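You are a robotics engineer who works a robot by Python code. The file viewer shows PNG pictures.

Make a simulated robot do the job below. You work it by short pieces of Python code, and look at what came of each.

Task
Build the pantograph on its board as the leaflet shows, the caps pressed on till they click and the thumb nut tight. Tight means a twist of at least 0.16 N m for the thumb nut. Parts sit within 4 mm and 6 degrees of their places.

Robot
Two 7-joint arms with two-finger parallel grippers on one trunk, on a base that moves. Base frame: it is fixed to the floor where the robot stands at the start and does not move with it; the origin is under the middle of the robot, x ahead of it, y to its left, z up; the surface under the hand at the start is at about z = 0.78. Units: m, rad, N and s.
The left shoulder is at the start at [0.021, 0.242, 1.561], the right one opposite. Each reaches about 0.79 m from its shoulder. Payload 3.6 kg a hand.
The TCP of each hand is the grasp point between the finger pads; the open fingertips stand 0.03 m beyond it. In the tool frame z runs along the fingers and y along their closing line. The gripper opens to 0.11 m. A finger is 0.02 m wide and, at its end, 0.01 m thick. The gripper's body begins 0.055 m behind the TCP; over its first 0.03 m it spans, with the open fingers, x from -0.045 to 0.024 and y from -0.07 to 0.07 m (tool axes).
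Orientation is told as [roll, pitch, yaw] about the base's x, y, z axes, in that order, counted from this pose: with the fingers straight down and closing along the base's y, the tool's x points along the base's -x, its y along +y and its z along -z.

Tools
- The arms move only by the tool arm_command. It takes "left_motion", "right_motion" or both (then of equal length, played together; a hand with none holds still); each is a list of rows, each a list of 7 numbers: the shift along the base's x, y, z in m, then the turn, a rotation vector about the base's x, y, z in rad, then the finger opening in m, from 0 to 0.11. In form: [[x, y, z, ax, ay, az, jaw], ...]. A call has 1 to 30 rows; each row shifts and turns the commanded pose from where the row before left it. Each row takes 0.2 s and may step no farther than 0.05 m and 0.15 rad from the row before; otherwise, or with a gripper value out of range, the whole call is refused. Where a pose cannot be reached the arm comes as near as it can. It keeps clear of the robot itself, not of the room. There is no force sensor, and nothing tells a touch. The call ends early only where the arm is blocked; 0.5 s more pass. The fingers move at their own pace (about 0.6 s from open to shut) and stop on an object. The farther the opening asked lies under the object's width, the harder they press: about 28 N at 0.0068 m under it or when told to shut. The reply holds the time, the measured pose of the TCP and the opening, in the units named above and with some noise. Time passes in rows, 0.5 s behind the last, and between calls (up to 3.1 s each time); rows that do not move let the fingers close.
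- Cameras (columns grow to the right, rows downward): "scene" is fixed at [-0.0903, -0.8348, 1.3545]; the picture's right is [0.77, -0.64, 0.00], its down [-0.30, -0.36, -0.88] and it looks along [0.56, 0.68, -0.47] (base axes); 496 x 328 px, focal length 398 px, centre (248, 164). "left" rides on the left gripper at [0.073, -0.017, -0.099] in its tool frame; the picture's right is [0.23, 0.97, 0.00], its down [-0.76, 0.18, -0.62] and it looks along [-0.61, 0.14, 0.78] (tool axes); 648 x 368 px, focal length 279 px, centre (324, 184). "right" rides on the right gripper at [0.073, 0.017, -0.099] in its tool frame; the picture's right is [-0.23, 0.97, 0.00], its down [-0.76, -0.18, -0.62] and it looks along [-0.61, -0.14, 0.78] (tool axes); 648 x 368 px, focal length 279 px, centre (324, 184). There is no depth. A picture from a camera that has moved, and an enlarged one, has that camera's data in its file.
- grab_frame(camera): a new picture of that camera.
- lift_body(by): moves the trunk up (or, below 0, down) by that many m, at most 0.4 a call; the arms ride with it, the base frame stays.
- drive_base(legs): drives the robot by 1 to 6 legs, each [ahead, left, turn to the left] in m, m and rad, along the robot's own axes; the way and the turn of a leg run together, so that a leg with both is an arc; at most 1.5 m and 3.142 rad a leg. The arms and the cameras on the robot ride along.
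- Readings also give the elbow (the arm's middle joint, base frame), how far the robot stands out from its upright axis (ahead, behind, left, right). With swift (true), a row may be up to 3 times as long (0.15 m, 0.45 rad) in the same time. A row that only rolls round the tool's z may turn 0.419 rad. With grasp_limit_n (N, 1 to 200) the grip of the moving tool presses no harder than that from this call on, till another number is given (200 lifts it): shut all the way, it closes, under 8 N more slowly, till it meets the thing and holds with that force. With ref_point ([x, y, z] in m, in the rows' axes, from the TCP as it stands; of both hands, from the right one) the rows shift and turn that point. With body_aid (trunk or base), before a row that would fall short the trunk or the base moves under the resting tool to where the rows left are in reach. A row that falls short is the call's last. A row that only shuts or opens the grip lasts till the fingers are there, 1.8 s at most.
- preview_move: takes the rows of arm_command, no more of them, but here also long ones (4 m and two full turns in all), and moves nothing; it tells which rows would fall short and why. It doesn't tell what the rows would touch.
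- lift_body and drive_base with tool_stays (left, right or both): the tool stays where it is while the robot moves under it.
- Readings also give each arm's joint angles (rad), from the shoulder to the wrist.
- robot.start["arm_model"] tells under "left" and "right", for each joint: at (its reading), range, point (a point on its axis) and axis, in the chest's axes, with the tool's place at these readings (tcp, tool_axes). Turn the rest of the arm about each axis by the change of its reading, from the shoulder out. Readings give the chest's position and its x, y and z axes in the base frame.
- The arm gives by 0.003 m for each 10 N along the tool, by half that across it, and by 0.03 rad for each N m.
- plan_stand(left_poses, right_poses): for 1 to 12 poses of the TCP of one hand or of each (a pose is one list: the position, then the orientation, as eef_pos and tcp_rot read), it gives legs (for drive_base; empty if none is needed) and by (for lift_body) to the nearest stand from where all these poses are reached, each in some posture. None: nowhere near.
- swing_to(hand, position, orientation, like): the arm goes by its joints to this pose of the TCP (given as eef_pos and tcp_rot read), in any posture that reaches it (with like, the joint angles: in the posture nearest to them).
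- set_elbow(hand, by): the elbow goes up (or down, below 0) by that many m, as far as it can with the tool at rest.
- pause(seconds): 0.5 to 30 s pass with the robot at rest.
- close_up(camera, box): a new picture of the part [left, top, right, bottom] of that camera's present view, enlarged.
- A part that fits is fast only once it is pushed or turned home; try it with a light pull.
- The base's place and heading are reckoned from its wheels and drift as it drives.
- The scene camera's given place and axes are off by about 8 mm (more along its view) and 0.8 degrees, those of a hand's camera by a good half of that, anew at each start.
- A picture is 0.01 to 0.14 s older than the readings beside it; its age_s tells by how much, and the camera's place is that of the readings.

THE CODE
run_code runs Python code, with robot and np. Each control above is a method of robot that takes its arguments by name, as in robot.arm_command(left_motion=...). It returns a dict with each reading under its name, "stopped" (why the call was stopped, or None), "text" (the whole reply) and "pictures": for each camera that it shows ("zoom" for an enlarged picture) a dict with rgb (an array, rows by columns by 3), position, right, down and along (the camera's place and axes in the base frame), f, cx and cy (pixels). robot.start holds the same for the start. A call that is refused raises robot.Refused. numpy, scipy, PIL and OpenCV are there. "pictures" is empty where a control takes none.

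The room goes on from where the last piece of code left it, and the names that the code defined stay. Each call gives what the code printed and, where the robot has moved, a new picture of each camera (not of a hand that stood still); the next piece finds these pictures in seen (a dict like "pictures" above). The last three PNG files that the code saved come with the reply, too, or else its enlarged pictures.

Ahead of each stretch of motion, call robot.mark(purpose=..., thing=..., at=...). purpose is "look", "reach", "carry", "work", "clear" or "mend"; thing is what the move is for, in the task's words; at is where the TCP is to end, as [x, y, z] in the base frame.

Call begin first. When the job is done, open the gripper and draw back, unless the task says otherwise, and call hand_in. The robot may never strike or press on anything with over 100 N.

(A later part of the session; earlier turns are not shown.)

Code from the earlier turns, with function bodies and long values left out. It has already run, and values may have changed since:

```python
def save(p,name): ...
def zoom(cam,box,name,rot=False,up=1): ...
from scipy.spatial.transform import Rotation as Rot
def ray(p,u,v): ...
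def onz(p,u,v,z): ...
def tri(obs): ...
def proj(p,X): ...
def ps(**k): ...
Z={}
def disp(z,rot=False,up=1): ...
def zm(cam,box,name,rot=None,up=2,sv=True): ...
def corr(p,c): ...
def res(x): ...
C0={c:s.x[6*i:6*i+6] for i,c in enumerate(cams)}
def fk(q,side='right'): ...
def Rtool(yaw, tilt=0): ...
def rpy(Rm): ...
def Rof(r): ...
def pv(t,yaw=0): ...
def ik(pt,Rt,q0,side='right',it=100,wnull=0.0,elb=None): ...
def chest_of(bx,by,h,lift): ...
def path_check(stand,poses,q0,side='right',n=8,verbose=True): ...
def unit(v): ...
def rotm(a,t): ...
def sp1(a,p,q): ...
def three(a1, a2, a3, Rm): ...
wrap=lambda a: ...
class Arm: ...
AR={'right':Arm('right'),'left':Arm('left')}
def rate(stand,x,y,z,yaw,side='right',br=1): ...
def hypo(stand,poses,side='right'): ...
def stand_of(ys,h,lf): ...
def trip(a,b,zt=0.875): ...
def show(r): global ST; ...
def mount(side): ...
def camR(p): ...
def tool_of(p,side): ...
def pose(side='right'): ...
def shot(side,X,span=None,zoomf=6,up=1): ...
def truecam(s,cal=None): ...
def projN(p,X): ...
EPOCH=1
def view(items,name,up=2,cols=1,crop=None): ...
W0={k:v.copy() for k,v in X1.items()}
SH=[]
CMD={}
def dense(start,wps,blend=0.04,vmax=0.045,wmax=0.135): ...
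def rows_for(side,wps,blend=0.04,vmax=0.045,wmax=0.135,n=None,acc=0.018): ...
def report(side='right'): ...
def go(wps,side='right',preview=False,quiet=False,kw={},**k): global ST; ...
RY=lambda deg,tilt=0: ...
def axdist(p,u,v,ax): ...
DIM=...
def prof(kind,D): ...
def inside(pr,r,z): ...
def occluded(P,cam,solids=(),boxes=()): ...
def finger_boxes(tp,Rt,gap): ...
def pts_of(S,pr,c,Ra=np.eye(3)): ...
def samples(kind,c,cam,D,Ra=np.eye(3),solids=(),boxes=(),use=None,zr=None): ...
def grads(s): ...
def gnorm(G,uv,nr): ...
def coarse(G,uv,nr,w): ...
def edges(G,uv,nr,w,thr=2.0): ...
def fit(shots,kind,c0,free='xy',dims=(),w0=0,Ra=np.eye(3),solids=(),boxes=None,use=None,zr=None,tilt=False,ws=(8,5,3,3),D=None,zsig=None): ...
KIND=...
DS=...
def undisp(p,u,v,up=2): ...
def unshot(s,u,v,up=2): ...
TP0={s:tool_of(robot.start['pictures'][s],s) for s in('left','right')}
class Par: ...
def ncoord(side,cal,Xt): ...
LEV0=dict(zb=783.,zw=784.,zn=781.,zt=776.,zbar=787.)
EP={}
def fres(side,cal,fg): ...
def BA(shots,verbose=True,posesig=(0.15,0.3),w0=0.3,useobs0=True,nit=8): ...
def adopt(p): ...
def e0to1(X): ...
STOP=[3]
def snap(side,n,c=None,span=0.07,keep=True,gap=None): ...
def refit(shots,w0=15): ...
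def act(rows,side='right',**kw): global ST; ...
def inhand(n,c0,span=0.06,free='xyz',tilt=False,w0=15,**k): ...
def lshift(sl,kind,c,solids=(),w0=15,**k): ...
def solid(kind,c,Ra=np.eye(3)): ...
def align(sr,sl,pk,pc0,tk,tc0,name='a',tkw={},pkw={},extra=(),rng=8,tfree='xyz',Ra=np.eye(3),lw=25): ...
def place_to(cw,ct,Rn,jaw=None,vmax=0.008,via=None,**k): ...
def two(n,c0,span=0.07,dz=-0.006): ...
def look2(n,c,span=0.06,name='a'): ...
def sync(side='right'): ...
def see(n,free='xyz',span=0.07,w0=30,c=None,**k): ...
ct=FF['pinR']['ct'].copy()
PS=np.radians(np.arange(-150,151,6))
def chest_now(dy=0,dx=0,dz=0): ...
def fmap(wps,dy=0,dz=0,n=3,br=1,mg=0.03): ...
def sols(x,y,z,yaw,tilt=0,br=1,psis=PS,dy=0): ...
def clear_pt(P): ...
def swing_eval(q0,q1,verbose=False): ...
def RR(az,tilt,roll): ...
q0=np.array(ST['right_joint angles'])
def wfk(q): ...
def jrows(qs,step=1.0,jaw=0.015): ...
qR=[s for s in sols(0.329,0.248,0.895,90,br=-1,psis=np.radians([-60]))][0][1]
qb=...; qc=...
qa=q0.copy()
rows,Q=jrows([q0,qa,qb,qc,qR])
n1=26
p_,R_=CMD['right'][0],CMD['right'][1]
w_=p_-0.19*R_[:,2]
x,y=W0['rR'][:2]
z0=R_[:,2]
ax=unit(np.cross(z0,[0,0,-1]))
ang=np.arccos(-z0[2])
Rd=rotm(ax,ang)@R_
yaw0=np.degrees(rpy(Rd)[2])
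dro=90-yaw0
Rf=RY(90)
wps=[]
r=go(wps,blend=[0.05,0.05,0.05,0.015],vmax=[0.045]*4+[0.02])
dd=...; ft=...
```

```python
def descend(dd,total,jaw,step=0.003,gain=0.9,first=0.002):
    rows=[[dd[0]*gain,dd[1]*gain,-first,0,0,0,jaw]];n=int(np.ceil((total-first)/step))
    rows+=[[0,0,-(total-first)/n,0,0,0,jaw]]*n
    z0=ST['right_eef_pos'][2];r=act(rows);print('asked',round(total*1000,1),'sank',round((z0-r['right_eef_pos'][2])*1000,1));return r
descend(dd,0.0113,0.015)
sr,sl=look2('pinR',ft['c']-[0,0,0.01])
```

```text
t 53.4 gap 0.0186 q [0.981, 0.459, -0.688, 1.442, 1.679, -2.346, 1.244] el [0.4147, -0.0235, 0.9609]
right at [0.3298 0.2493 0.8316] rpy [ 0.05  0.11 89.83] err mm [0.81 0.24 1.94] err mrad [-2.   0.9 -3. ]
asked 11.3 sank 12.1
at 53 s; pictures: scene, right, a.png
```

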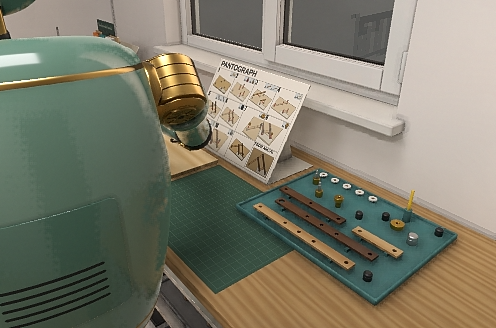

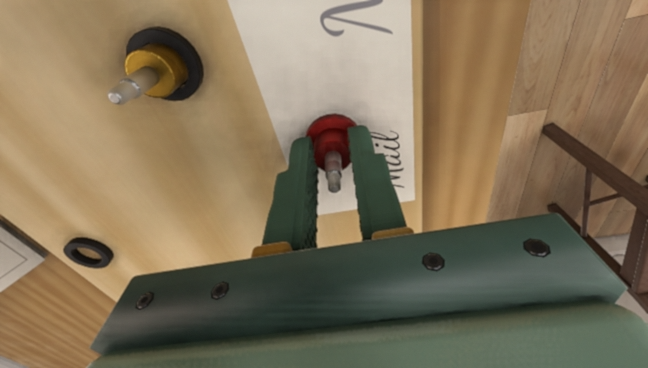

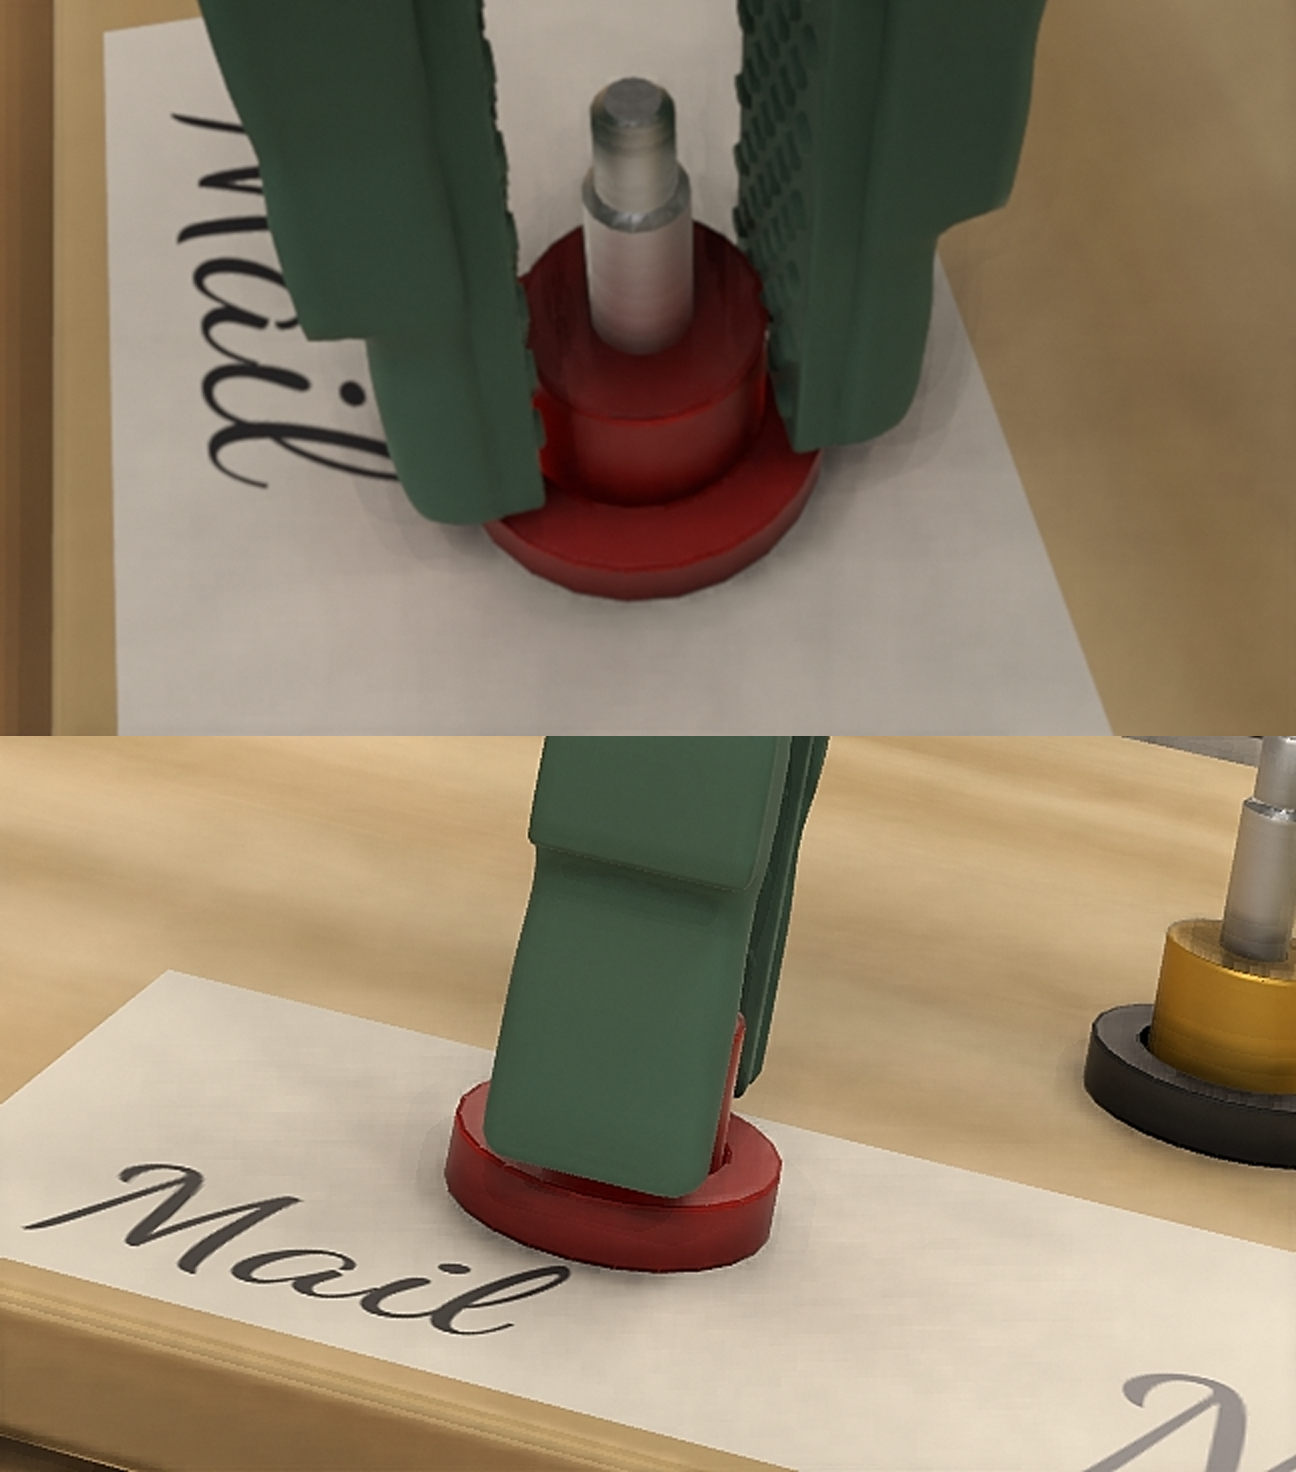

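```python
def fpts(pts,dy):
    c,Rc=chest_now(dy);Rc=Rot.from_matrix(Rc).as_matrix()
    print(' '*30+''.join('|' if round(np.degrees(p))%30==0 else ' ' for p in PS[:30]),'(-150..24)')
    for n,*w in pts:
        row=[' ']*len(PS);q7=[]
        for p,q,e,m_ in AR['right'].all(Rc.T@(np.array(w[:3])-c),Rc.T@RY(*w[3:]),PS):
            if q[5]<0 and m_>0.05 and p<0.4:
                i=int(np.argmin(np.abs(PS-p)));ch=('#' if q[4]>0 else 'o') if q[1]<1.57 else '+'
                if row[i] in' +': row[i]=ch
                if ch=='#': q7.append(q[6])
        print(f'{n} {w[2]:.3f} yaw {w[3]:.0f}'.ljust(30)+''.join(row[:30]),np.round([min(q7),max(q7)],1) if q7 else '')
PT=[('A',.467,.358,.83,90),('A',.467,.358,.89,180),('B',.534,.30,.83,90),('B',.534,.30,.89,180),('piv',.333,.474,.85,90),('piv',.333,.474,.89,180),('C',.396,.19,.85,90),('C',.396,.19,.90,180),('R',.329,.248,.85,90),('R',.329,.248,.9,180),('LLp',.433,.387,.86,139),('LSp',.362,.219,.86,139),('DSp',.398,.303,.87,39),('DLp',.43,.218,.87,39),('DLp',.43,.218,.87,219),('P',.329,.135,.86,180),('P',.329,.135,.96,180),
('via',.55,-.05,.90,60),('LL',.479,-.335,.82,90),('LL',.479,-.335,.88,90),('LS',.588,-.465,.82,90),('LS',.588,-.465,.88,90),('DL',.539,-.35,.82,90),('DL',.539,-.35,.82,-90),('DS',.59,-.27,.82,90),('DS',.59,-.27,.82,-90),('W1',.739,-.187,.82,0),('W5',.738,-.354,.82,0),('nut',.68,-.46,.82,0),('cap1',.488,-.514,.82,0),('cap2',.65,-.376,.82,0),('cap3',.694,-.42,.82,0),('cap4',.734,-.535,.82,0),('bush',.649,-.311,.83,0),('pencil',.733,-.456,.88,0),('weight',.657,-.512,.825,0)]
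fpts(PT,0.125);fpts(PT,-0.07)
```

```text
|    |    |    |    |    |     (-150..24)
A 0.830 yaw 90                    #########################  [0.4 0.9]
A 0.890 yaw 180                 ++#################          [-1.  -0.4]
B 0.830 yaw 90                +++++########################  [0.4 0.8]
B 0.890 yaw 180               ++++++##############           [-1.1 -0.5]
piv 0.850 yaw 90                ###########################  [0.5 0.8]
piv 0.890 yaw 180               ###########################  [-1.  -0.7]
C 0.850 yaw 90                 ++++++###########             [1.1 1.5]
C 0.900 yaw 180                ++++++##########              [-0.4  0.1]
R 0.850 yaw 90                   +##############             [1.2 1.7]
R 0.900 yaw 180                  ++############              [-0.3  0.3]
LLp 0.860 yaw 139                ##########################  [-0.3  0.1]
LSp 0.860 yaw 139               ++++############             [0.4 0.9]
DSp 0.870 yaw 39                ++###############            [1.7 2.4]
DLp 0.870 yaw 39               ++++++###########             [1.9 2.3]
DLp 0.870 yaw 219              ++++++###########             [-1.3 -0.8]
P 0.860 yaw 180                ++++++##########              [-0.1  0.3]
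P 0.960 yaw 180                                              
via 0.900 yaw 60              +++++++++++++#####             [0.9 1.3]
LL 0.820 yaw 90                            ########          [-0.7 -0.5]
LL 0.880 yaw 90                             #####            [-0.6 -0.2]
LS 0.820 yaw 90                            ################  [-1.5 -1.2]
LS 0.880 yaw 90                             #########        [-1.1 -0.9]
DL 0.820 yaw 90                            #########         [-0.8 -0.5]
DL 0.820 yaw -90                           #########         [2.4 2.6]
DS 0.820 yaw 90               +++++        #########         [-0.5 -0.3]
DS 0.820 yaw -90              +++++        #########         [2.6 2.9]
W1 0.820 yaw 0                 +++++++++++#################  [0.8 1.1]
W5 0.820 yaw 0                  ++++++++++#################  [0.2 0.5]
nut 0.820 yaw 0                  +++++++++#################  [-0.   0.2]
cap1 0.820 yaw 0                           #############     [0.2 0.3]
cap2 0.820 yaw 0              ++++++       ################  [0.4 0.7]
cap3 0.820 yaw 0                ++++++++++#################  [0.1 0.4]
cap4 0.820 yaw 0                                             
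bush 0.830 yaw 0              +++++++      ###########       [0.9 1.1]
pencil 0.880 yaw 0                                           
weight 0.825 yaw 0                ++++++++##############+++  [-0.1 -0.1]
                              |    |    |    |    |    |     (-150..24)
A 0.830 yaw 90                                               
A 0.890 yaw 180                                              
B 0.830 yaw 90                                               
B 0.890 yaw 180                                              
piv 0.850 yaw 90                                             
piv 0.890 yaw 180                                            
C 0.850 yaw 90                   ######################  ##  [0.6 1.1]
C 0.900 yaw 180                  #################           [-0.9 -0.2]
R 0.850 yaw 90                  ###########################  [0.6 1. ]
R 0.900 yaw 180                 ###########################  [-0.9 -0.4]
LLp 0.860 yaw 139                                            
LSp 0.860 yaw 139               ###########################  [-0.3  0.2]
DSp 0.870 yaw 39                                             
DLp 0.870 yaw 39                 ##########################  [1.4 1.8]
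DLp 0.870 yaw 219                ##########################  [-1.8 -1.3]
P 0.860 yaw 180                  ################            [-0.6  0. ]
P 0.960 yaw 180                  #############               [-0.6  0.2]
via 0.900 yaw 60              +++++++++++#######             [1.2 1.6]
LL 0.820 yaw 90               +++++++      #######           [0.1 0.2]
LL 0.880 yaw 90                                              
LS 0.820 yaw 90               +++++        #########         [-0.5 -0.3]
LS 0.880 yaw 90               ++            #####            [-0.4 -0.1]
DL 0.820 yaw 90               ++++++++     ########          [-0.1  0.2]
DL 0.820 yaw -90                                  #          [-2.9 -2.9]
DS 0.820 yaw 90               ++++++++++++#########          [0.1 0.4]
DS 0.820 yaw -90              +                ####          [-2.9 -2.8]
W1 0.820 yaw 0                #++++++++####################  [0.8 1.5]
W5 0.820 yaw 0                +++++++++++##################  [0.9 1.2]
nut 0.820 yaw 0               ++++++++++++ #############     [0.9 1. ]
cap1 0.820 yaw 0                           ########          [0.9 1.2]
cap2 0.820 yaw 0              ++++++++++++##########         [1.2 1.4]
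cap3 0.820 yaw 0              ++++++++++++##############     [1.  1.1]
cap4 0.820 yaw 0                ++++++++++#################  [0.3 0.6]
bush 0.830 yaw 0              ++++++++++++##########         [1.4 1.7]
pencil 0.880 yaw 0             +++++++++++++##########       [0.9 1.2]
weight 0.825 yaw 0            ++++++++     ############      [0.8 0.9]
at 53 s; pictures: none, as the robot has not moved
```

```python
def cam0(key):
    z=Z[key];t=EP[0];Rz=rotm([0,0,1],t[2]).T
    if z['cam']=='scene': q=corr(z,C0['scene'])
    else:
        q=truecam(dict(side=z['cam'],f=z['f'],cx=z['cx'],cy=z['cy'],tp=TP0[z['cam']][0],Rt=TP0[z['cam']][1]));q['right']=-q['right'];q['down']=-q['down']
    return {**q,'position':e0to1(q['position']),'right':Rz@q['right'],'down':Rz@q['down'],'along':Rz@q['along']}
cr,cs=cam0('r_tray'),cam0('s_tray')
for a,b in[((222,153),(364,54)),((197,677),(29,204)),((1119,464),(601,600)),((877,50),(935,324))]:
    print(tri([(cr,*a),(cs,*b)]))
qs=corr(Z['s_sill'],C0['scene']);t=EP[0];Rz=rotm([0,0,1],t[2]).T
qs={**qs,'position':e0to1(qs['position']),'right':Rz@qs['right'],'down':Rz@qs['down'],'along':Rz@qs['along']}
s2=[s for s in SH if s['stop']==2][0];z=Z['r_sill'];q=truecam(dict(side='right',f=z['f'],cx=z['cx'],cy=z['cy'],tp=s2['tp'],Rt=s2['Rt']));q['right']=-q['right'];q['down']=-q['down']
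print('sill',tri([(qs,466,545),(q,535,395)]),tri([(qs,464,586),(q,598,440)]))
ql=corr(Z['s_leaf'],C0['scene']);ql={**ql,'position':e0to1(ql['position']),'right':Rz@ql['right'],'down':Rz@ql['down'],'along':Rz@ql['along']}
o,d=ray(ql,762,155);print('leaflet top',o+d*(-0.111-o[1])/d[1])
```

```text
(array([ 0.7553, -0.1529,  0.7962]), [0.0008341389375316107, 0.0008341389375317427])
(array([ 0.4485, -0.1499,  0.7935]), [0.0009094314547705017, 0.0009094314547705302])
(array([ 0.4475, -0.5607,  0.7892]), [0.0007411591004939959, 0.0007411591004939722])
(array([ 0.7613, -0.563 ,  0.7895]), [0.0011406563969812518, 0.001140656396981244])
sill (array([ 0.7972, -0.3396,  0.9735]), [4.0046153423571776e-05, 4.004615342369595e-05]) (array([ 0.7987, -0.3401,  0.9512]), [0.0014161613214678497, 0.0014161613214680813])
leaflet top [ 0.7415 -0.111   1.0424]
at 53 s; pictures: none, as the robot has not moved
```

```python
def release(jaw,dz=0.0):
    act([[0,0,dz,0,0,0,jaw]])
def to_tray(x,y,z,yaw,jaw,zt=0.89,via=None,vend=0.03):
    tp=CMD['right'][0].copy();y0=np.degrees(rpy(CMD['right'][1])[2])
    y0=y0+360*round((YAW[0]-y0)/360)
    pts=[(tp[0],tp[1])]+(via or VIA[::-1])+[(x,y)]
    L=np.r_[0,np.cumsum([np.hypot(a[0]-b[0],a[1]-b[1]) for a,b in zip(pts[:-1],pts[1:])])];L/=L[-1]
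    wps=[([px,py,zt],RY(y0+(yaw-y0)*l),CMD['right'][2] if l==0 else jaw) for (px,py),l in zip(pts,L)]+[([x,y,z],RY(yaw),jaw)]
    r=go(wps,blend=[0.02]+[0.1]*(len(pts)-2)+[0.02],vmax=[0.045]*(len(wps)-1)+[vend])
    if r is None: raise Exception('not in reach')
    YAW[0]=yaw;STOP[0]+=1;return r
def to_board(x,y,z,yaw,zt=0.895,via=None,vend=0.02):
    return to_tray(x,y,z,yaw,CMD['right'][2],zt,via or VIA,vend)
YAW=[90];VIA=[(0.60,-0.15),(0.54,0.04)]
release(0.032)
x,y=0.6972,-0.1957
robot.mark(purpose='reach',thing='brass pin',at=[x,y,0.8235])
to_tray(x,y,0.8235,15,0.032)
its=[];FF={}
for n in['pin1','pin2','W1','W2']:
    FF[n]=see(n);its+=FF[n]['items']
view(its,'a',up=1,cols=2)
```

```text
t 54.1 gap 0.0316 q [0.979, 0.459, -0.688, 1.443, 1.677, -2.346, 1.244] el [0.4138, -0.019, 0.9627]
right at [0.3306 0.249  0.8306] rpy [ 0.06  0.13 89.79] err mm [ 1.54 -0.01  0.91] err mrad [-2.4  1.  -3.6]
t 58.5 rows 19 gap 0.0316 q [0.66, 1.955, -1.473, 1.573, 2.323, -0.798, 0.71] el [0.5393, -0.3119, 1.226] chest [0.012, -0.1907, 1.1505]
right at [ 0.6973 -0.196   0.8236] rpy [-0.3   0.06 14.94] err mm [ 0.15 -0.34  0.11] err mrad [-5.4 -0.3 -1.1]
pin1 [ 0.6954 -0.197   0.787 ] map err [-1.16 -0.91  2.03] rel to tcp [ -1.98  -0.97 -36.57] med 0.43 209
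pin2 [ 0.6504 -0.2466  0.7866] map err [-0.96 -0.06  1.57] rel to tcp [-46.92 -50.57 -37.04] med 0.39 210
W1 [ 0.7391 -0.1872  0.7933] map err [0.45 0.35 1.71] rel to tcp [ 41.72   8.84 -30.31] med 0.16 142
W2 [ 0.7391 -0.2294  0.7916] map err [0. 0. 0.] rel to tcp [ 41.77 -33.37 -32.02] med nan 0
at 58 s; pictures: scene, right, a.png
```

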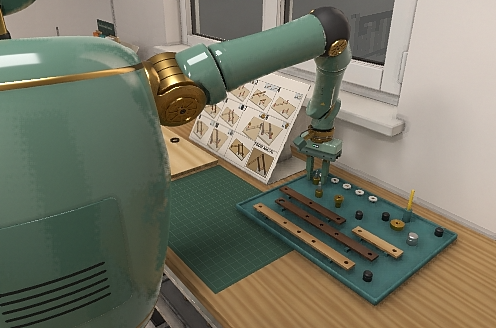

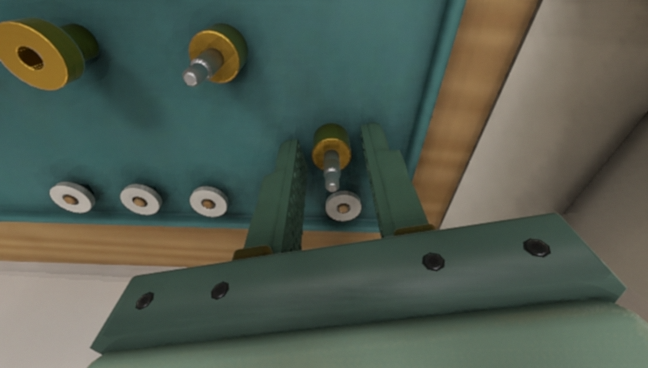

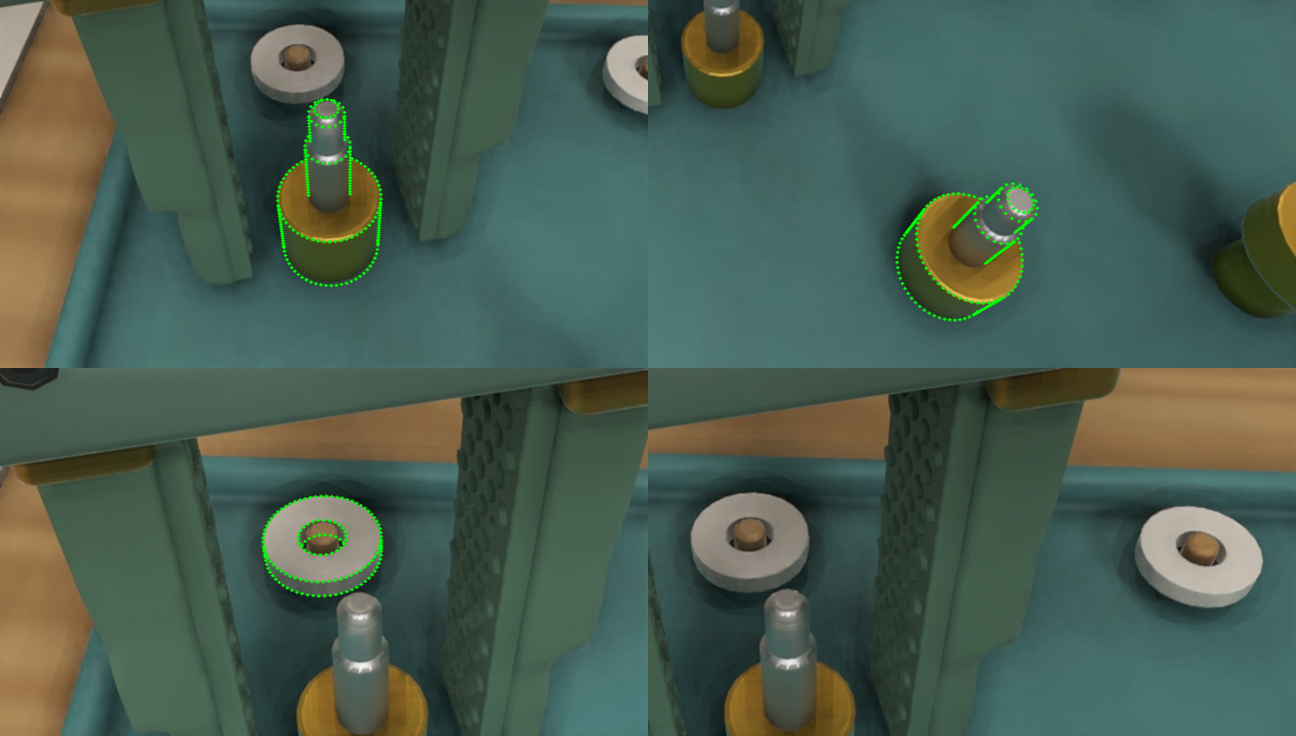

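```python
SH[:]=[s for s in SH if s.get('fit',{}).get('n',1)>30]
def grip(rel,zoff,jaw,gain=0.8,mid=None):
    d=np.r_[rel[:2]*gain,(rel[2]+zoff)*gain];j0=CMD['right'][2]
    return act([[*d,0,0,0,mid or j0-0.004],[0,0,0,0,0,0,jaw]])
grip(FF['pin1']['rel'],0.0385,0.015)
f=inhand('pin1',FF['pin1']['c']);ct=f['ct']
tp=CMD['right'][0].copy();xa,ya=W0['rA'][:2]
robot.mark(purpose='carry',thing='brass pin',at=[xa,ya,0.83])
go([([tp[0],tp[1],0.885],RY(15),0.015),([0.59,-0.15,0.895],RY(45),0.015),([0.53,0.03,0.895],RY(95),0.015)],blend=[0.03,0.08])
def drive(dy):
    global EPOCH
    x0,y0,h=ST['robot x, y, heading'];before={s:np.array(ST[s+'_eef_pos']) for s in('left','right')}
    dx=-x0-0.003
    r=robot.drive_base(legs=[[dx*np.cos(h)+dy*np.sin(h),-dx*np.sin(h)+dy*np.cos(h),0]]);show(r)
    x1,y1,h1=r['robot x, y, heading'];Rz=rotm([0,0,1],h1-h)
    for s in('left','right'):
        CMD[s][0]=Rz@(CMD[s][0]-[x0,y0,0])+[x1,y1,0];CMD[s][1]=Rz@CMD[s][1];report(s)
    EPOCH+=1;STOP[0]+=1
drive(0.125)
its=[]
for n in['rA','rB','pivtop']:
    s=snap('left',n,keep=False);f=fit([s],KIND[n],s['c0'],free='yz',w0=40);print('left',n,((f['c']-s['c0'])*1000).round(2),round(f['med'],2));its+=f['items']
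for n,c in[('pin3',W0['rC']),('pinR',W0['rR'])]:
    c=np.r_[c[:2],0.7923];s=snap('left',n,c,keep=False);f=fit([s],'ring',c,free='yz',w0=40,solids=[solid('pin',c)]);print('left',n,((f['c']-c)*1000).round(2),round(f['med'],2));its+=f['items']
view(its,'a',up=1,cols=2)
```

```text
t 59.3 gap 0.0189 q [0.658, 1.962, -1.471, 1.581, 2.323, -0.798, 0.712] el [0.5395, -0.3102, 1.2314]
right at [ 0.6952 -0.1968  0.8247] rpy [-0.31  0.09 14.9 ] err mm [-0.41 -0.32 -0.36] err mrad [-5.5  0.1 -1.7]
pin1 in hand mm [ 1.43  0.   37.41] world [ 0.6938 -0.1974  0.7873] axis mrad [0. 0.] med 0.46 156
t 62.9 rows 15 gap 0.0188 q [0.55, 1.593, -0.59, 1.986, 1.984, -1.628, 0.632] el [0.5644, -0.2495, 1.1496] chest [0.0113, -0.1917, 1.152]
right at [0.5278 0.0297 0.8944] rpy [-0.22  0.27 94.71] err mm [-2.24 -0.29 -0.58] err mrad [-4.4 -4.2 -5. ]
t 65.0 stopped None
left [0.1305, 0.3416, 0.9319] [0.004, -0.996, -0.001] 0.11 q [0.759, 0.216, -0.637, 1.84, 1.513, -1.497, -0.059] el [-0.2365, 0.1874, 0.9024]
right [0.5308, 0.1559, 0.8961] [-0.003, 0.002, 1.656] 0.0188 q [0.552, 1.592, -0.588, 1.984, 1.986, -1.632, 0.634] el [0.5671, -0.1265, 1.1487]
base [0.002, -0.1294, 1.384] chest [0.0125, -0.0692, 1.1516]
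left at [0.1287 0.3402 0.9318] rpy [  0.13 -56.81   0.  ] err mm [-4.92 -7.3  -0.19] err mrad [ 1.2  3.4 -2.1]
right at [0.529  0.1571 0.8943] rpy [-0.19  0.1  94.83] err mm [-5.3  -5.   -0.67] err mrad [-1.5 -3.4 -7. ]
left rA [ 0.    1.37 -0.68] 0.21
left rB [ 0.    1.37 -0.91] 0.2
left pivtop [ 0.    1.68 -0.37] 0.55
left pin3 [ 0.    0.49 -0.51] 0.39
left pinR [ 0.    0.44 -0.31] 0.41
at 65 s; pictures: scene, right, left, a.png
```

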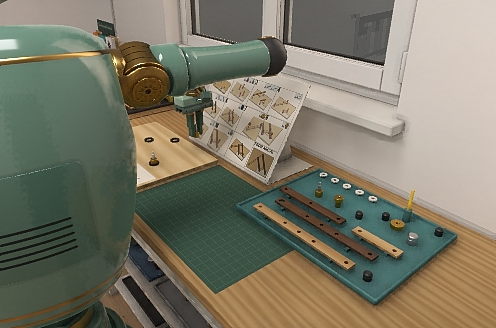

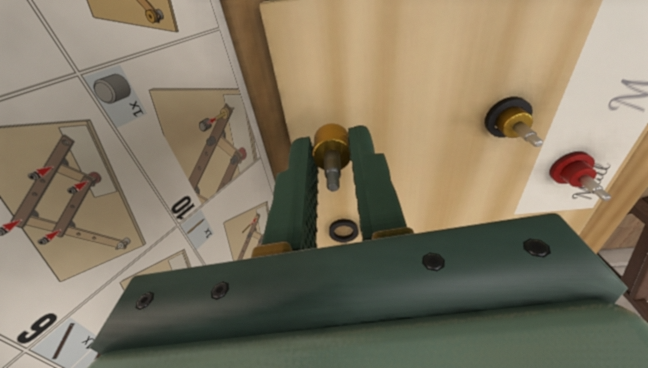

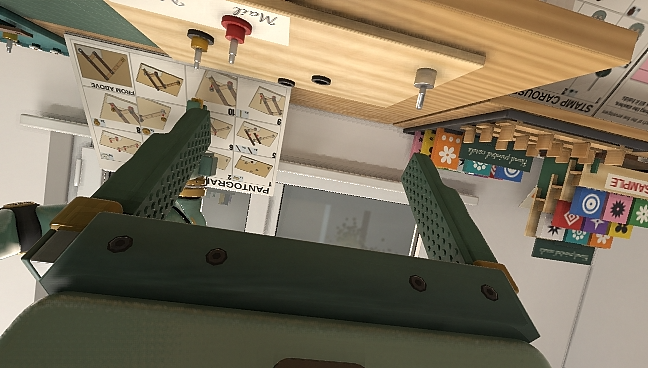

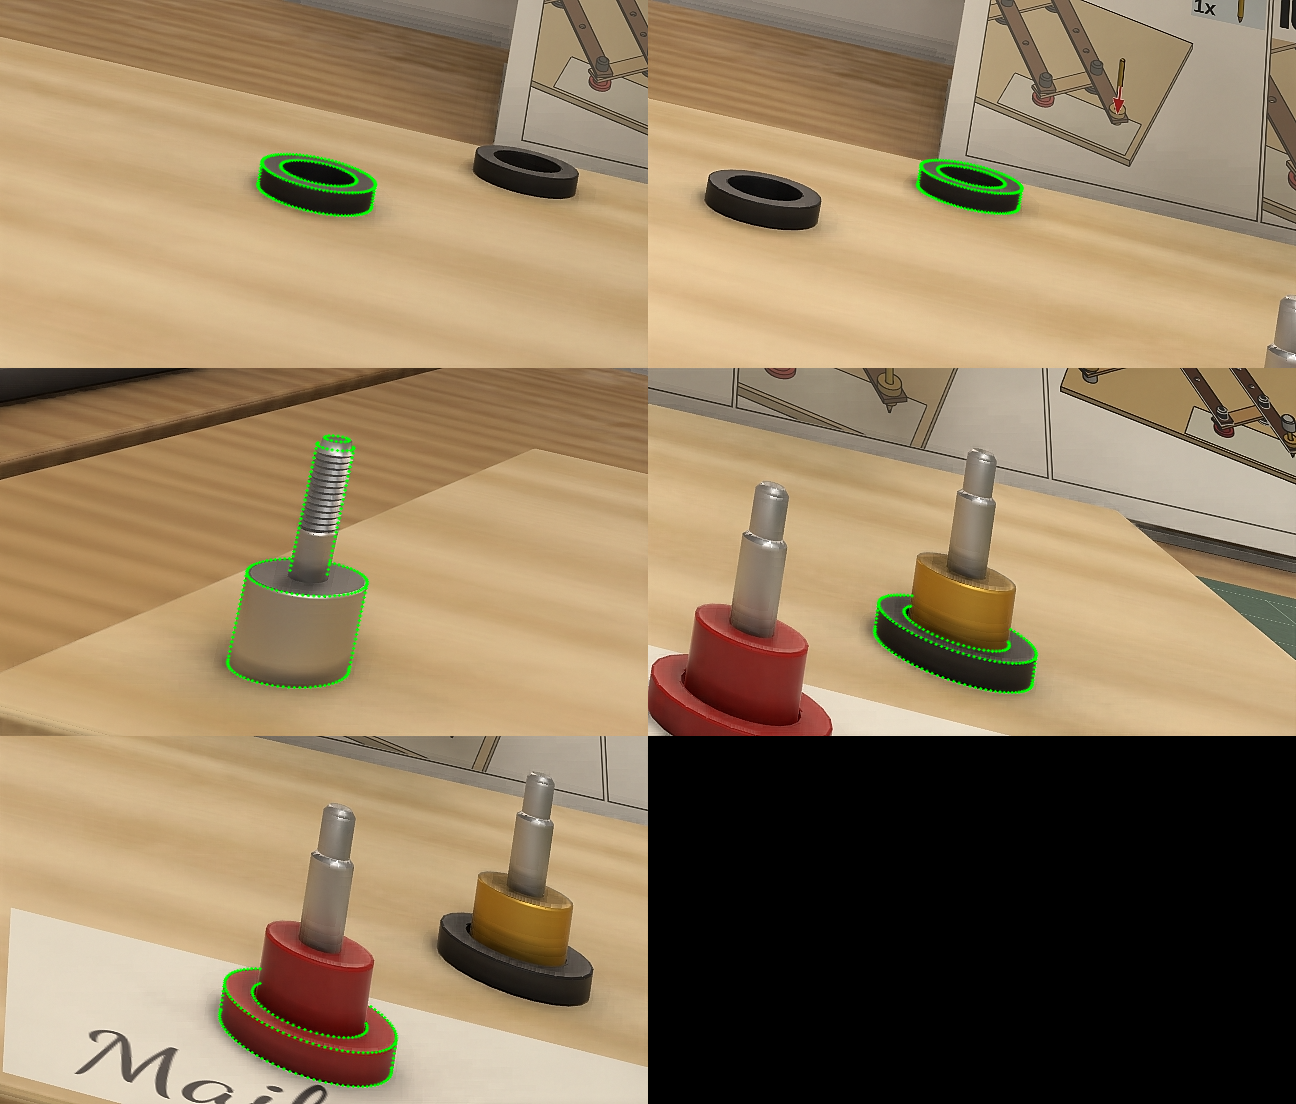

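```python
CMD['right'][0]=np.array([0.5303,0.1556,0.895]);CMD['right'][1]=RY(95)
def drive(dy):
    global EPOCH
    x0,y0,h=ST['robot x, y, heading'];ch0=np.array(ST['chest position']);l0=np.array(ST['left_eef_pos']);dx=0.012-ch0[0]
    r=robot.drive_base(legs=[[dx*np.cos(h)+dy*np.sin(h),-dx*np.sin(h)+dy*np.cos(h),0]]);show(r)
    d=(np.array(r['chest position'])-ch0+np.array(r['left_eef_pos'])-l0)/2;d[2]=0
    for s in('left','right'): CMD[s][0]=CMD[s][0]+d
    report('right');EPOCH+=1;STOP[0]+=1
Rn=RY(180);t=np.r_[W0['rA'][:2],0.7917];tcp=t+[0,0,0.0105]-Rn@ct
to_tray(tcp[0],tcp[1],tcp[2],180,0.015,zt=0.895,via=[(0.50,0.26)],vend=0.02) if False else None
go([([tcp[0],tcp[1],0.885],Rn,0.015),(tcp,Rn,0.015)],blend=0.025,vmax=[0.045,0.02]);YAW[0]=180
tp,Rt=pose();c0=tp+Rt@ct;sr,sl=two('pin1',c0)
dd,ft,fp=align(sr,sl,'pin',c0,'ring',t,rng=5);print(ST['right_eef_pos'])
```

```text
t 68.5 rows 16 gap 0.0188 q [0.986, 0.661, -0.579, 1.306, 1.672, -2.236, -0.686] el [0.4641, 0.0755, 0.9895] chest [0.0124, -0.0674, 1.1509]
right at [0.4646 0.3607 0.8394] rpy [  0.03   0.02 179.74] err mm [-1.05  2.63 -0.25] err mrad [-0.4 -0.4 -4.5]
target [0.4686 0.361  0.7931] map err [1.48 2.99 1.41] med 0.35 [121, 179] left shift [ 0.  -1.6 -1.9]
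part [0.4667 0.3607 0.8026] in hand [ 2.02 -0.06 36.72] med 0.58 [133, 157] depth corr -5.0
delta mm [ 1.93  0.33 -9.54]  right only [ 4.95 -0.22 -5.2 ]  left part fit [ 1.93  0.34 -9.55]
[0.4656, 0.358, 0.8397]
at 69 s; pictures: scene, right, a.png
```

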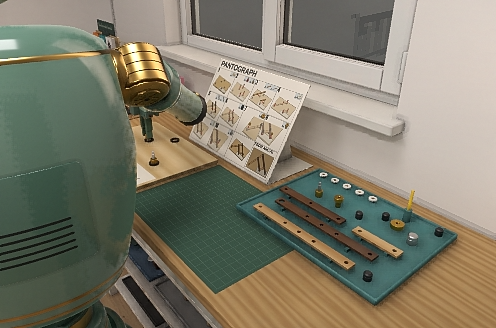

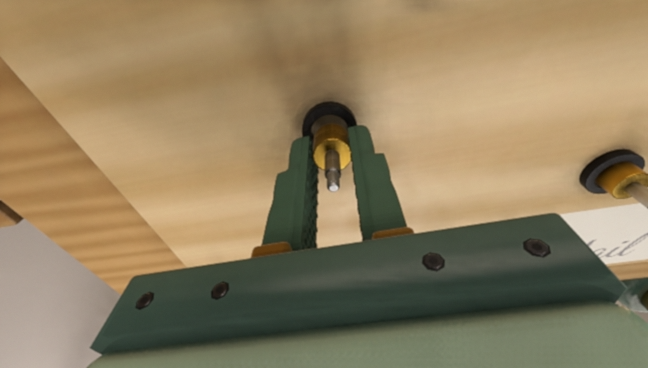

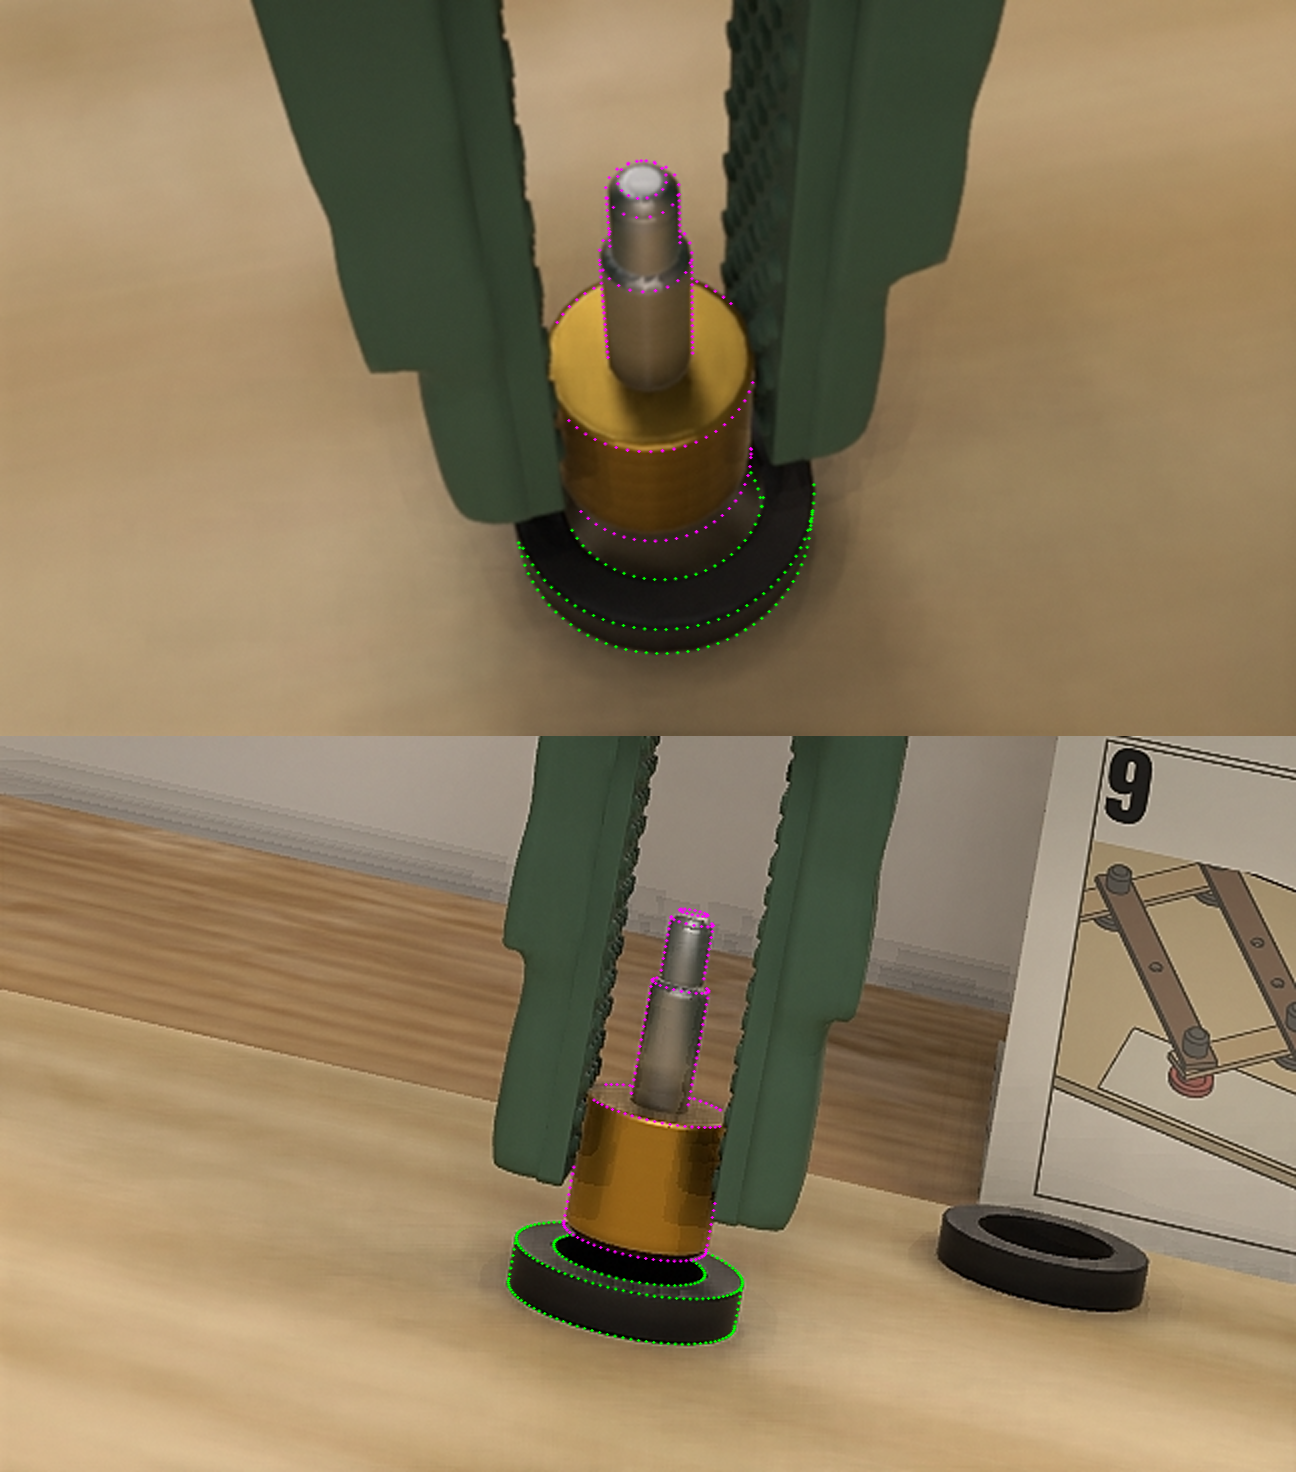

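```python
_prof=prof
def prof(kind,D):
    p=_prof(kind,D)
    if kind=='pin': p=np.vstack([p[:1],[[p[1,0]-0.0008,0]],[[p[1,0],0.0008]],p[2:]])
    return p
def samples(kind,c,cam,D,Ra=np.eye(3),solids=(),boxes=(),use=None,zr=None):
    pr=prof(kind,D);S=[];T=[];o=(cam['position']-c)@Ra;az=np.arctan2(o[1],o[0]);dist=np.hypot(o[0],o[1])
    skip={'pin':[1,4,6],'pivot':[3],'bush':[2]}.get(kind,[])
    for i,(r,z) in enumerate(pr):
        if r==0 or r>0.05 or (use is not None and i not in use) or (use is None and i in skip): continue
        for a in np.linspace(0,2*np.pi,max(24,int(r*1000*6)),endpoint=False): S.append((i,0,a));T.append((-np.sin(a),np.cos(a),0))
    for i in range(len(pr)):
        (r0,z0),(r1,z1)=pr[i],pr[(i+1)%len(pr)]
        if r0==r1 and 0<r0<0.05 and z1>z0 and dist>r0 and (use is None or i in use):
            for s in(1,-1):
                for t in np.linspace(0,1,int((z1-z0)*1000)+3)[1:-1]: S.append((i,t,az+s*np.arccos(r0/dist)));T.append((0,0,1))
    S=np.array(S);T=np.array(T,float)@Ra.T;P=pts_of(S,pr,c,Ra)
    ok=~occluded(P,cam['position'],[(pr,c,Ra)]+list(solids),boxes)
    if zr is not None: ok&=(P[:,2]>=zr[0])&(P[:,2]<=zr[1])
    S,T,P=S[ok],T[ok],P[ok];uv=projN(cam,P);t2=projN(cam,P+1e-5*T)-uv;nr=np.c_[-t2[:,1],t2[:,0]];nr/=np.linalg.norm(nr,axis=1)[:,None]+1e-12
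    return S,uv,nr
s2,d,_=lshift(sl,'ring',ft['c'])
f=fit([sr,s2],'pin',fp['c'],free='xyz',dims=DS['pin'],ws=(4,3,2.5),solids=[solid('ring',ft['c'])]);print({k:round(f['D'][k],2) for k in DS['pin']},(ft['c']-f['c'])*1000,f['med'])
for k in DS['pin']: DIM[k]=float(f['D'][k])
dd=ft['c']-f['c']
ATCP=np.array(ST['right_eef_pos'])+dd
descend(dd,-dd[2]-0.0002,0.015,first=0.0012)
sr,sl=look2('pin1',ft['c']-[0,0,0.01])
```

```text
{'pin_r': np.float64(9.72), 'pin_h': np.float64(17.89), 'pin_rs': np.float64(3.9), 'pin_zs': np.float64(34.04), 'pin_rt': np.float64(2.93), 'pin_zt': np.float64(43.41)} [ 2.0035  0.3118 -9.4885] 0.41407560972430224
t 69.8 gap 0.0188 q [0.976, 0.654, -0.576, 1.286, 1.641, -2.204, -0.719] el [0.4649, 0.0718, 0.9828]
right at [0.4676 0.3585 0.8303] rpy [  0.09   0.21 179.69] err mm [ 0.08  0.21 -0.02] err mrad [-1.5 -3.7 -5.5]
asked 9.3 sank 8.3
at 70 s; pictures: scene, right, a.png
```

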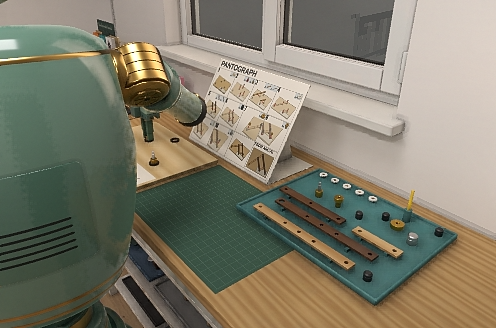

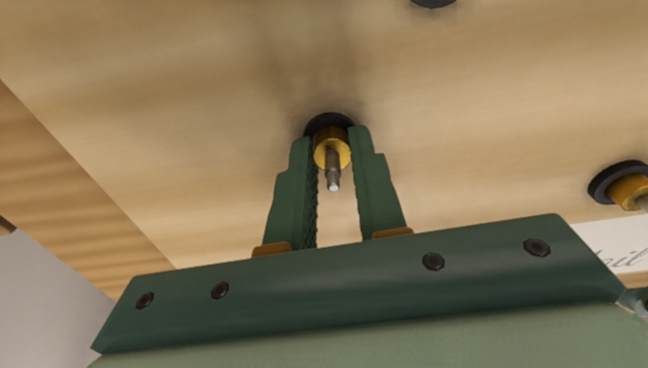

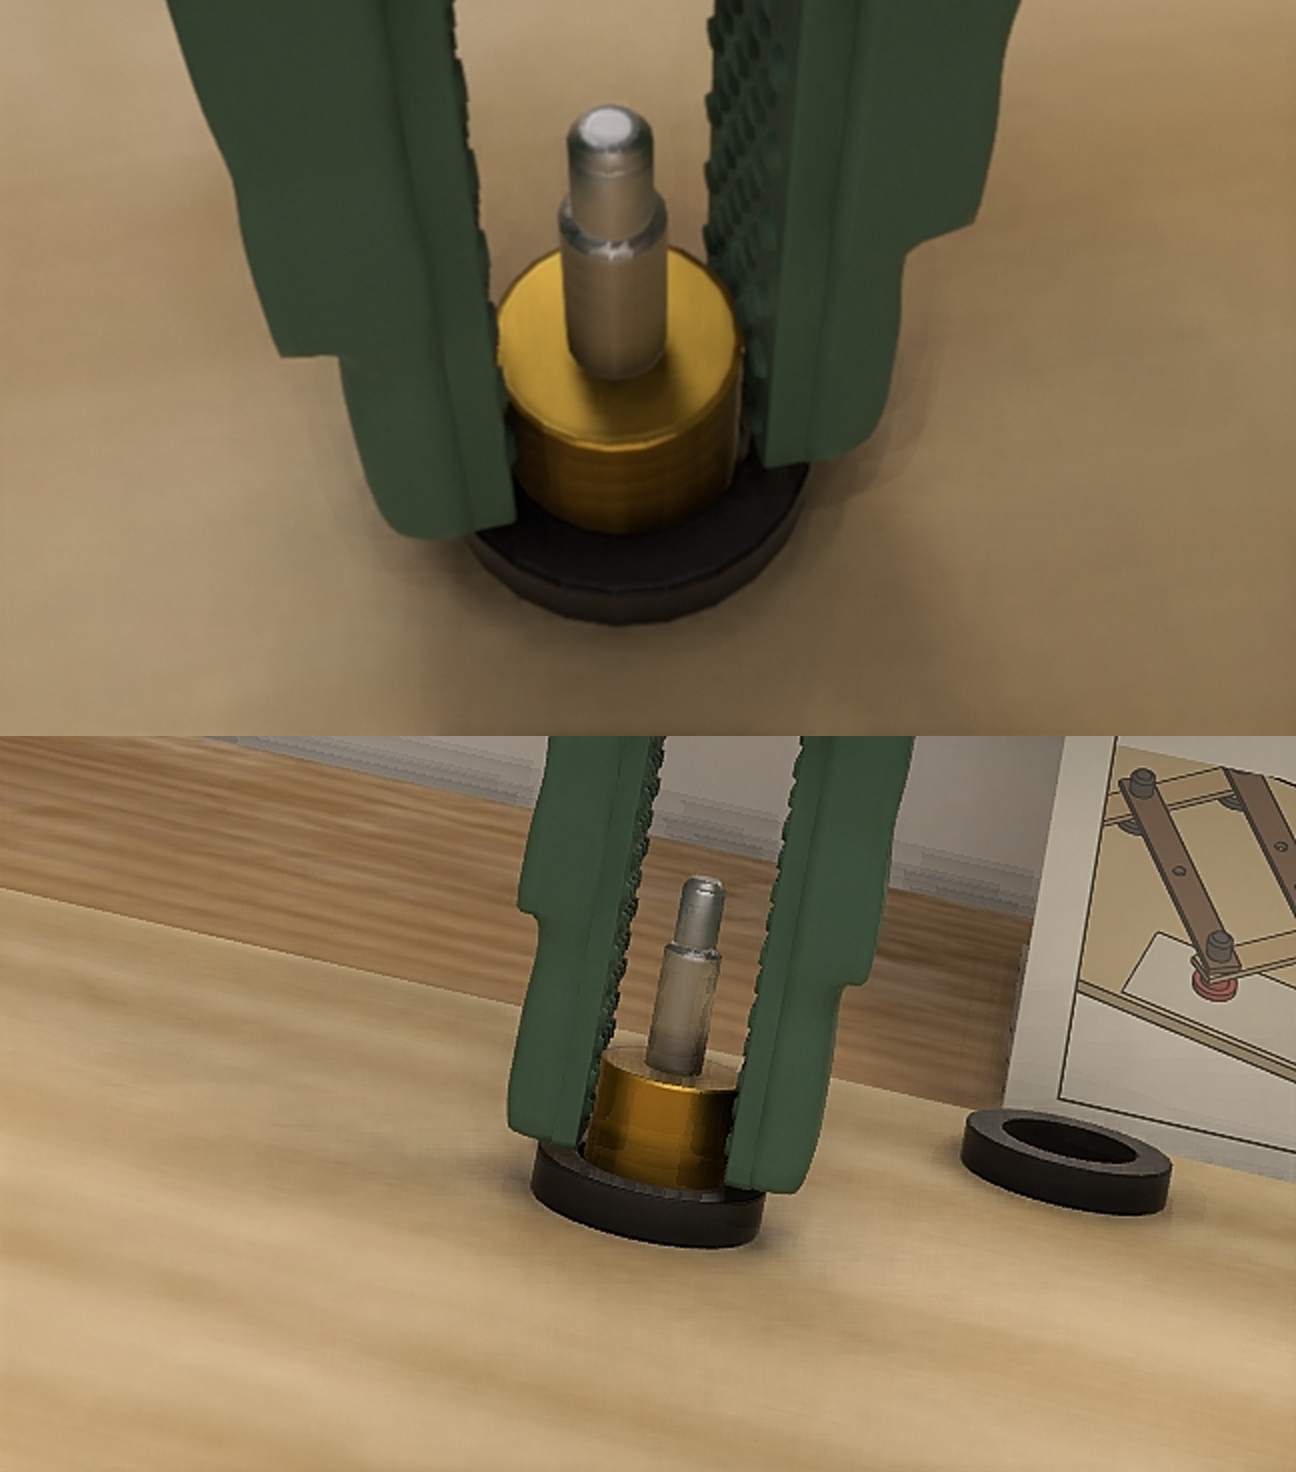

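```python
_tool_of=tool_of
def pose(side='right',g=None):
    g=g or robot.grab_frame(camera=side)['pictures'][side];p,Rm=_tool_of(g,side)
    return 0.3*p+0.7*np.array(ST[side+'_eef_pos']),Rot.from_matrix(np.array([Rm,Rof(ST[side+'_tcp_rot'])])).mean().as_matrix()
def tool_of(g,side): return pose(side,g)
s=snap('right','rA',keep=False);f=fit([s],'ring',s['c0'],free='xyz',w0=20,solids=[solid('pin',s['c0'])],zsig=0.001);print('ring A',f['c']);W0['rA'][:2]=f['c'][:2]
release(0.032,-0.0005)
x,y=0.6508,-0.2462
robot.mark(purpose='reach',thing='brass pin',at=[x,y,0.8245])
to_tray(x,y,0.8245,90,0.032,via=[(0.53,0.06),(0.58,-0.12)])
its=[];FF={}
for n in['pin2']:
    FF[n]=see(n);its+=FF[n]['items']
for n in['DS0','DS1','DL0','DL1','DL2','LL0','LL1','LL2']:
    KIND[n]='bighole' if n=='DL0' else 'hole'
LEV0['zbar']=795.5;DS['hole']=['hole_r','bar_h'];DS['bighole']=['big_r']
for n in['DS0','DS1','DL0','DL1','LL1']:
    s=snap('right',n,span=0.05,keep=False);f=fit([s],KIND[n],s['c0'],w0=30,dims=DS[KIND[n]]);print(n,f['c'],(f['c']-s['c0'])*1000,{d:round(f['D'][d],2) for d in DS[KIND[n]]},round(f['med'],2),f['n']);its+=f['items']
view(its,'a',up=1,cols=2)
```

```text
ring A [0.4697 0.3594 0.7935]
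t 70.7 gap 0.032 q [0.976, 0.653, -0.576, 1.283, 1.639, -2.201, -0.724] el [0.4651, 0.073, 0.9864]
right at [0.468  0.36   0.8307] rpy [  0.04   0.07 179.7 ] err mm [0.55 1.62 0.9 ] err mrad [-0.7 -1.2 -5.3]
t 75.2 rows 20 gap 0.032 q [1.066, 2.258, -2.061, 1.686, 2.334, -0.668, -1.025] el [0.4786, -0.2849, 1.2511] chest [0.0129, -0.0675, 1.1492]
right at [ 0.6486 -0.247   0.8259] rpy [-0.17  0.3  89.69] err mm [-2.21 -0.85  1.41] err mrad [-5.2 -2.9 -5.4]
pin2 [ 0.6512 -0.2492  0.7893] map err [-0.22 -2.67  4.27] rel to tcp [  2.57  -2.17 -36.63] med 0.44 228
DS0 [ 0.5909 -0.1824  0.7955] [0. 0. 0.] {'hole_r': np.float64(4.2), 'bar_h': np.float64(6.0)} nan 0
DS1 [ 0.5911 -0.2719  0.7955] [ 1.6213 -0.5918  0.    ] {'hole_r': np.float64(4.59), 'bar_h': np.float64(5.76)} 0.12 38
DL0 [ 0.5412 -0.218   0.7955] [ 1.2557 -0.449   0.    ] {'big_r': np.float64(7.88)} 0.62 66
DL1 [ 0.5392 -0.306   0.7955] [0. 0. 0.] {'hole_r': np.float64(4.2), 'bar_h': np.float64(6.0)} nan 0
LL1 [ 0.4797 -0.291   0.7955] [0. 0. 0.] {'hole_r': np.float64(4.2), 'bar_h': np.float64(6.0)} nan 0
at 75 s; pictures: scene, right, a.png
```

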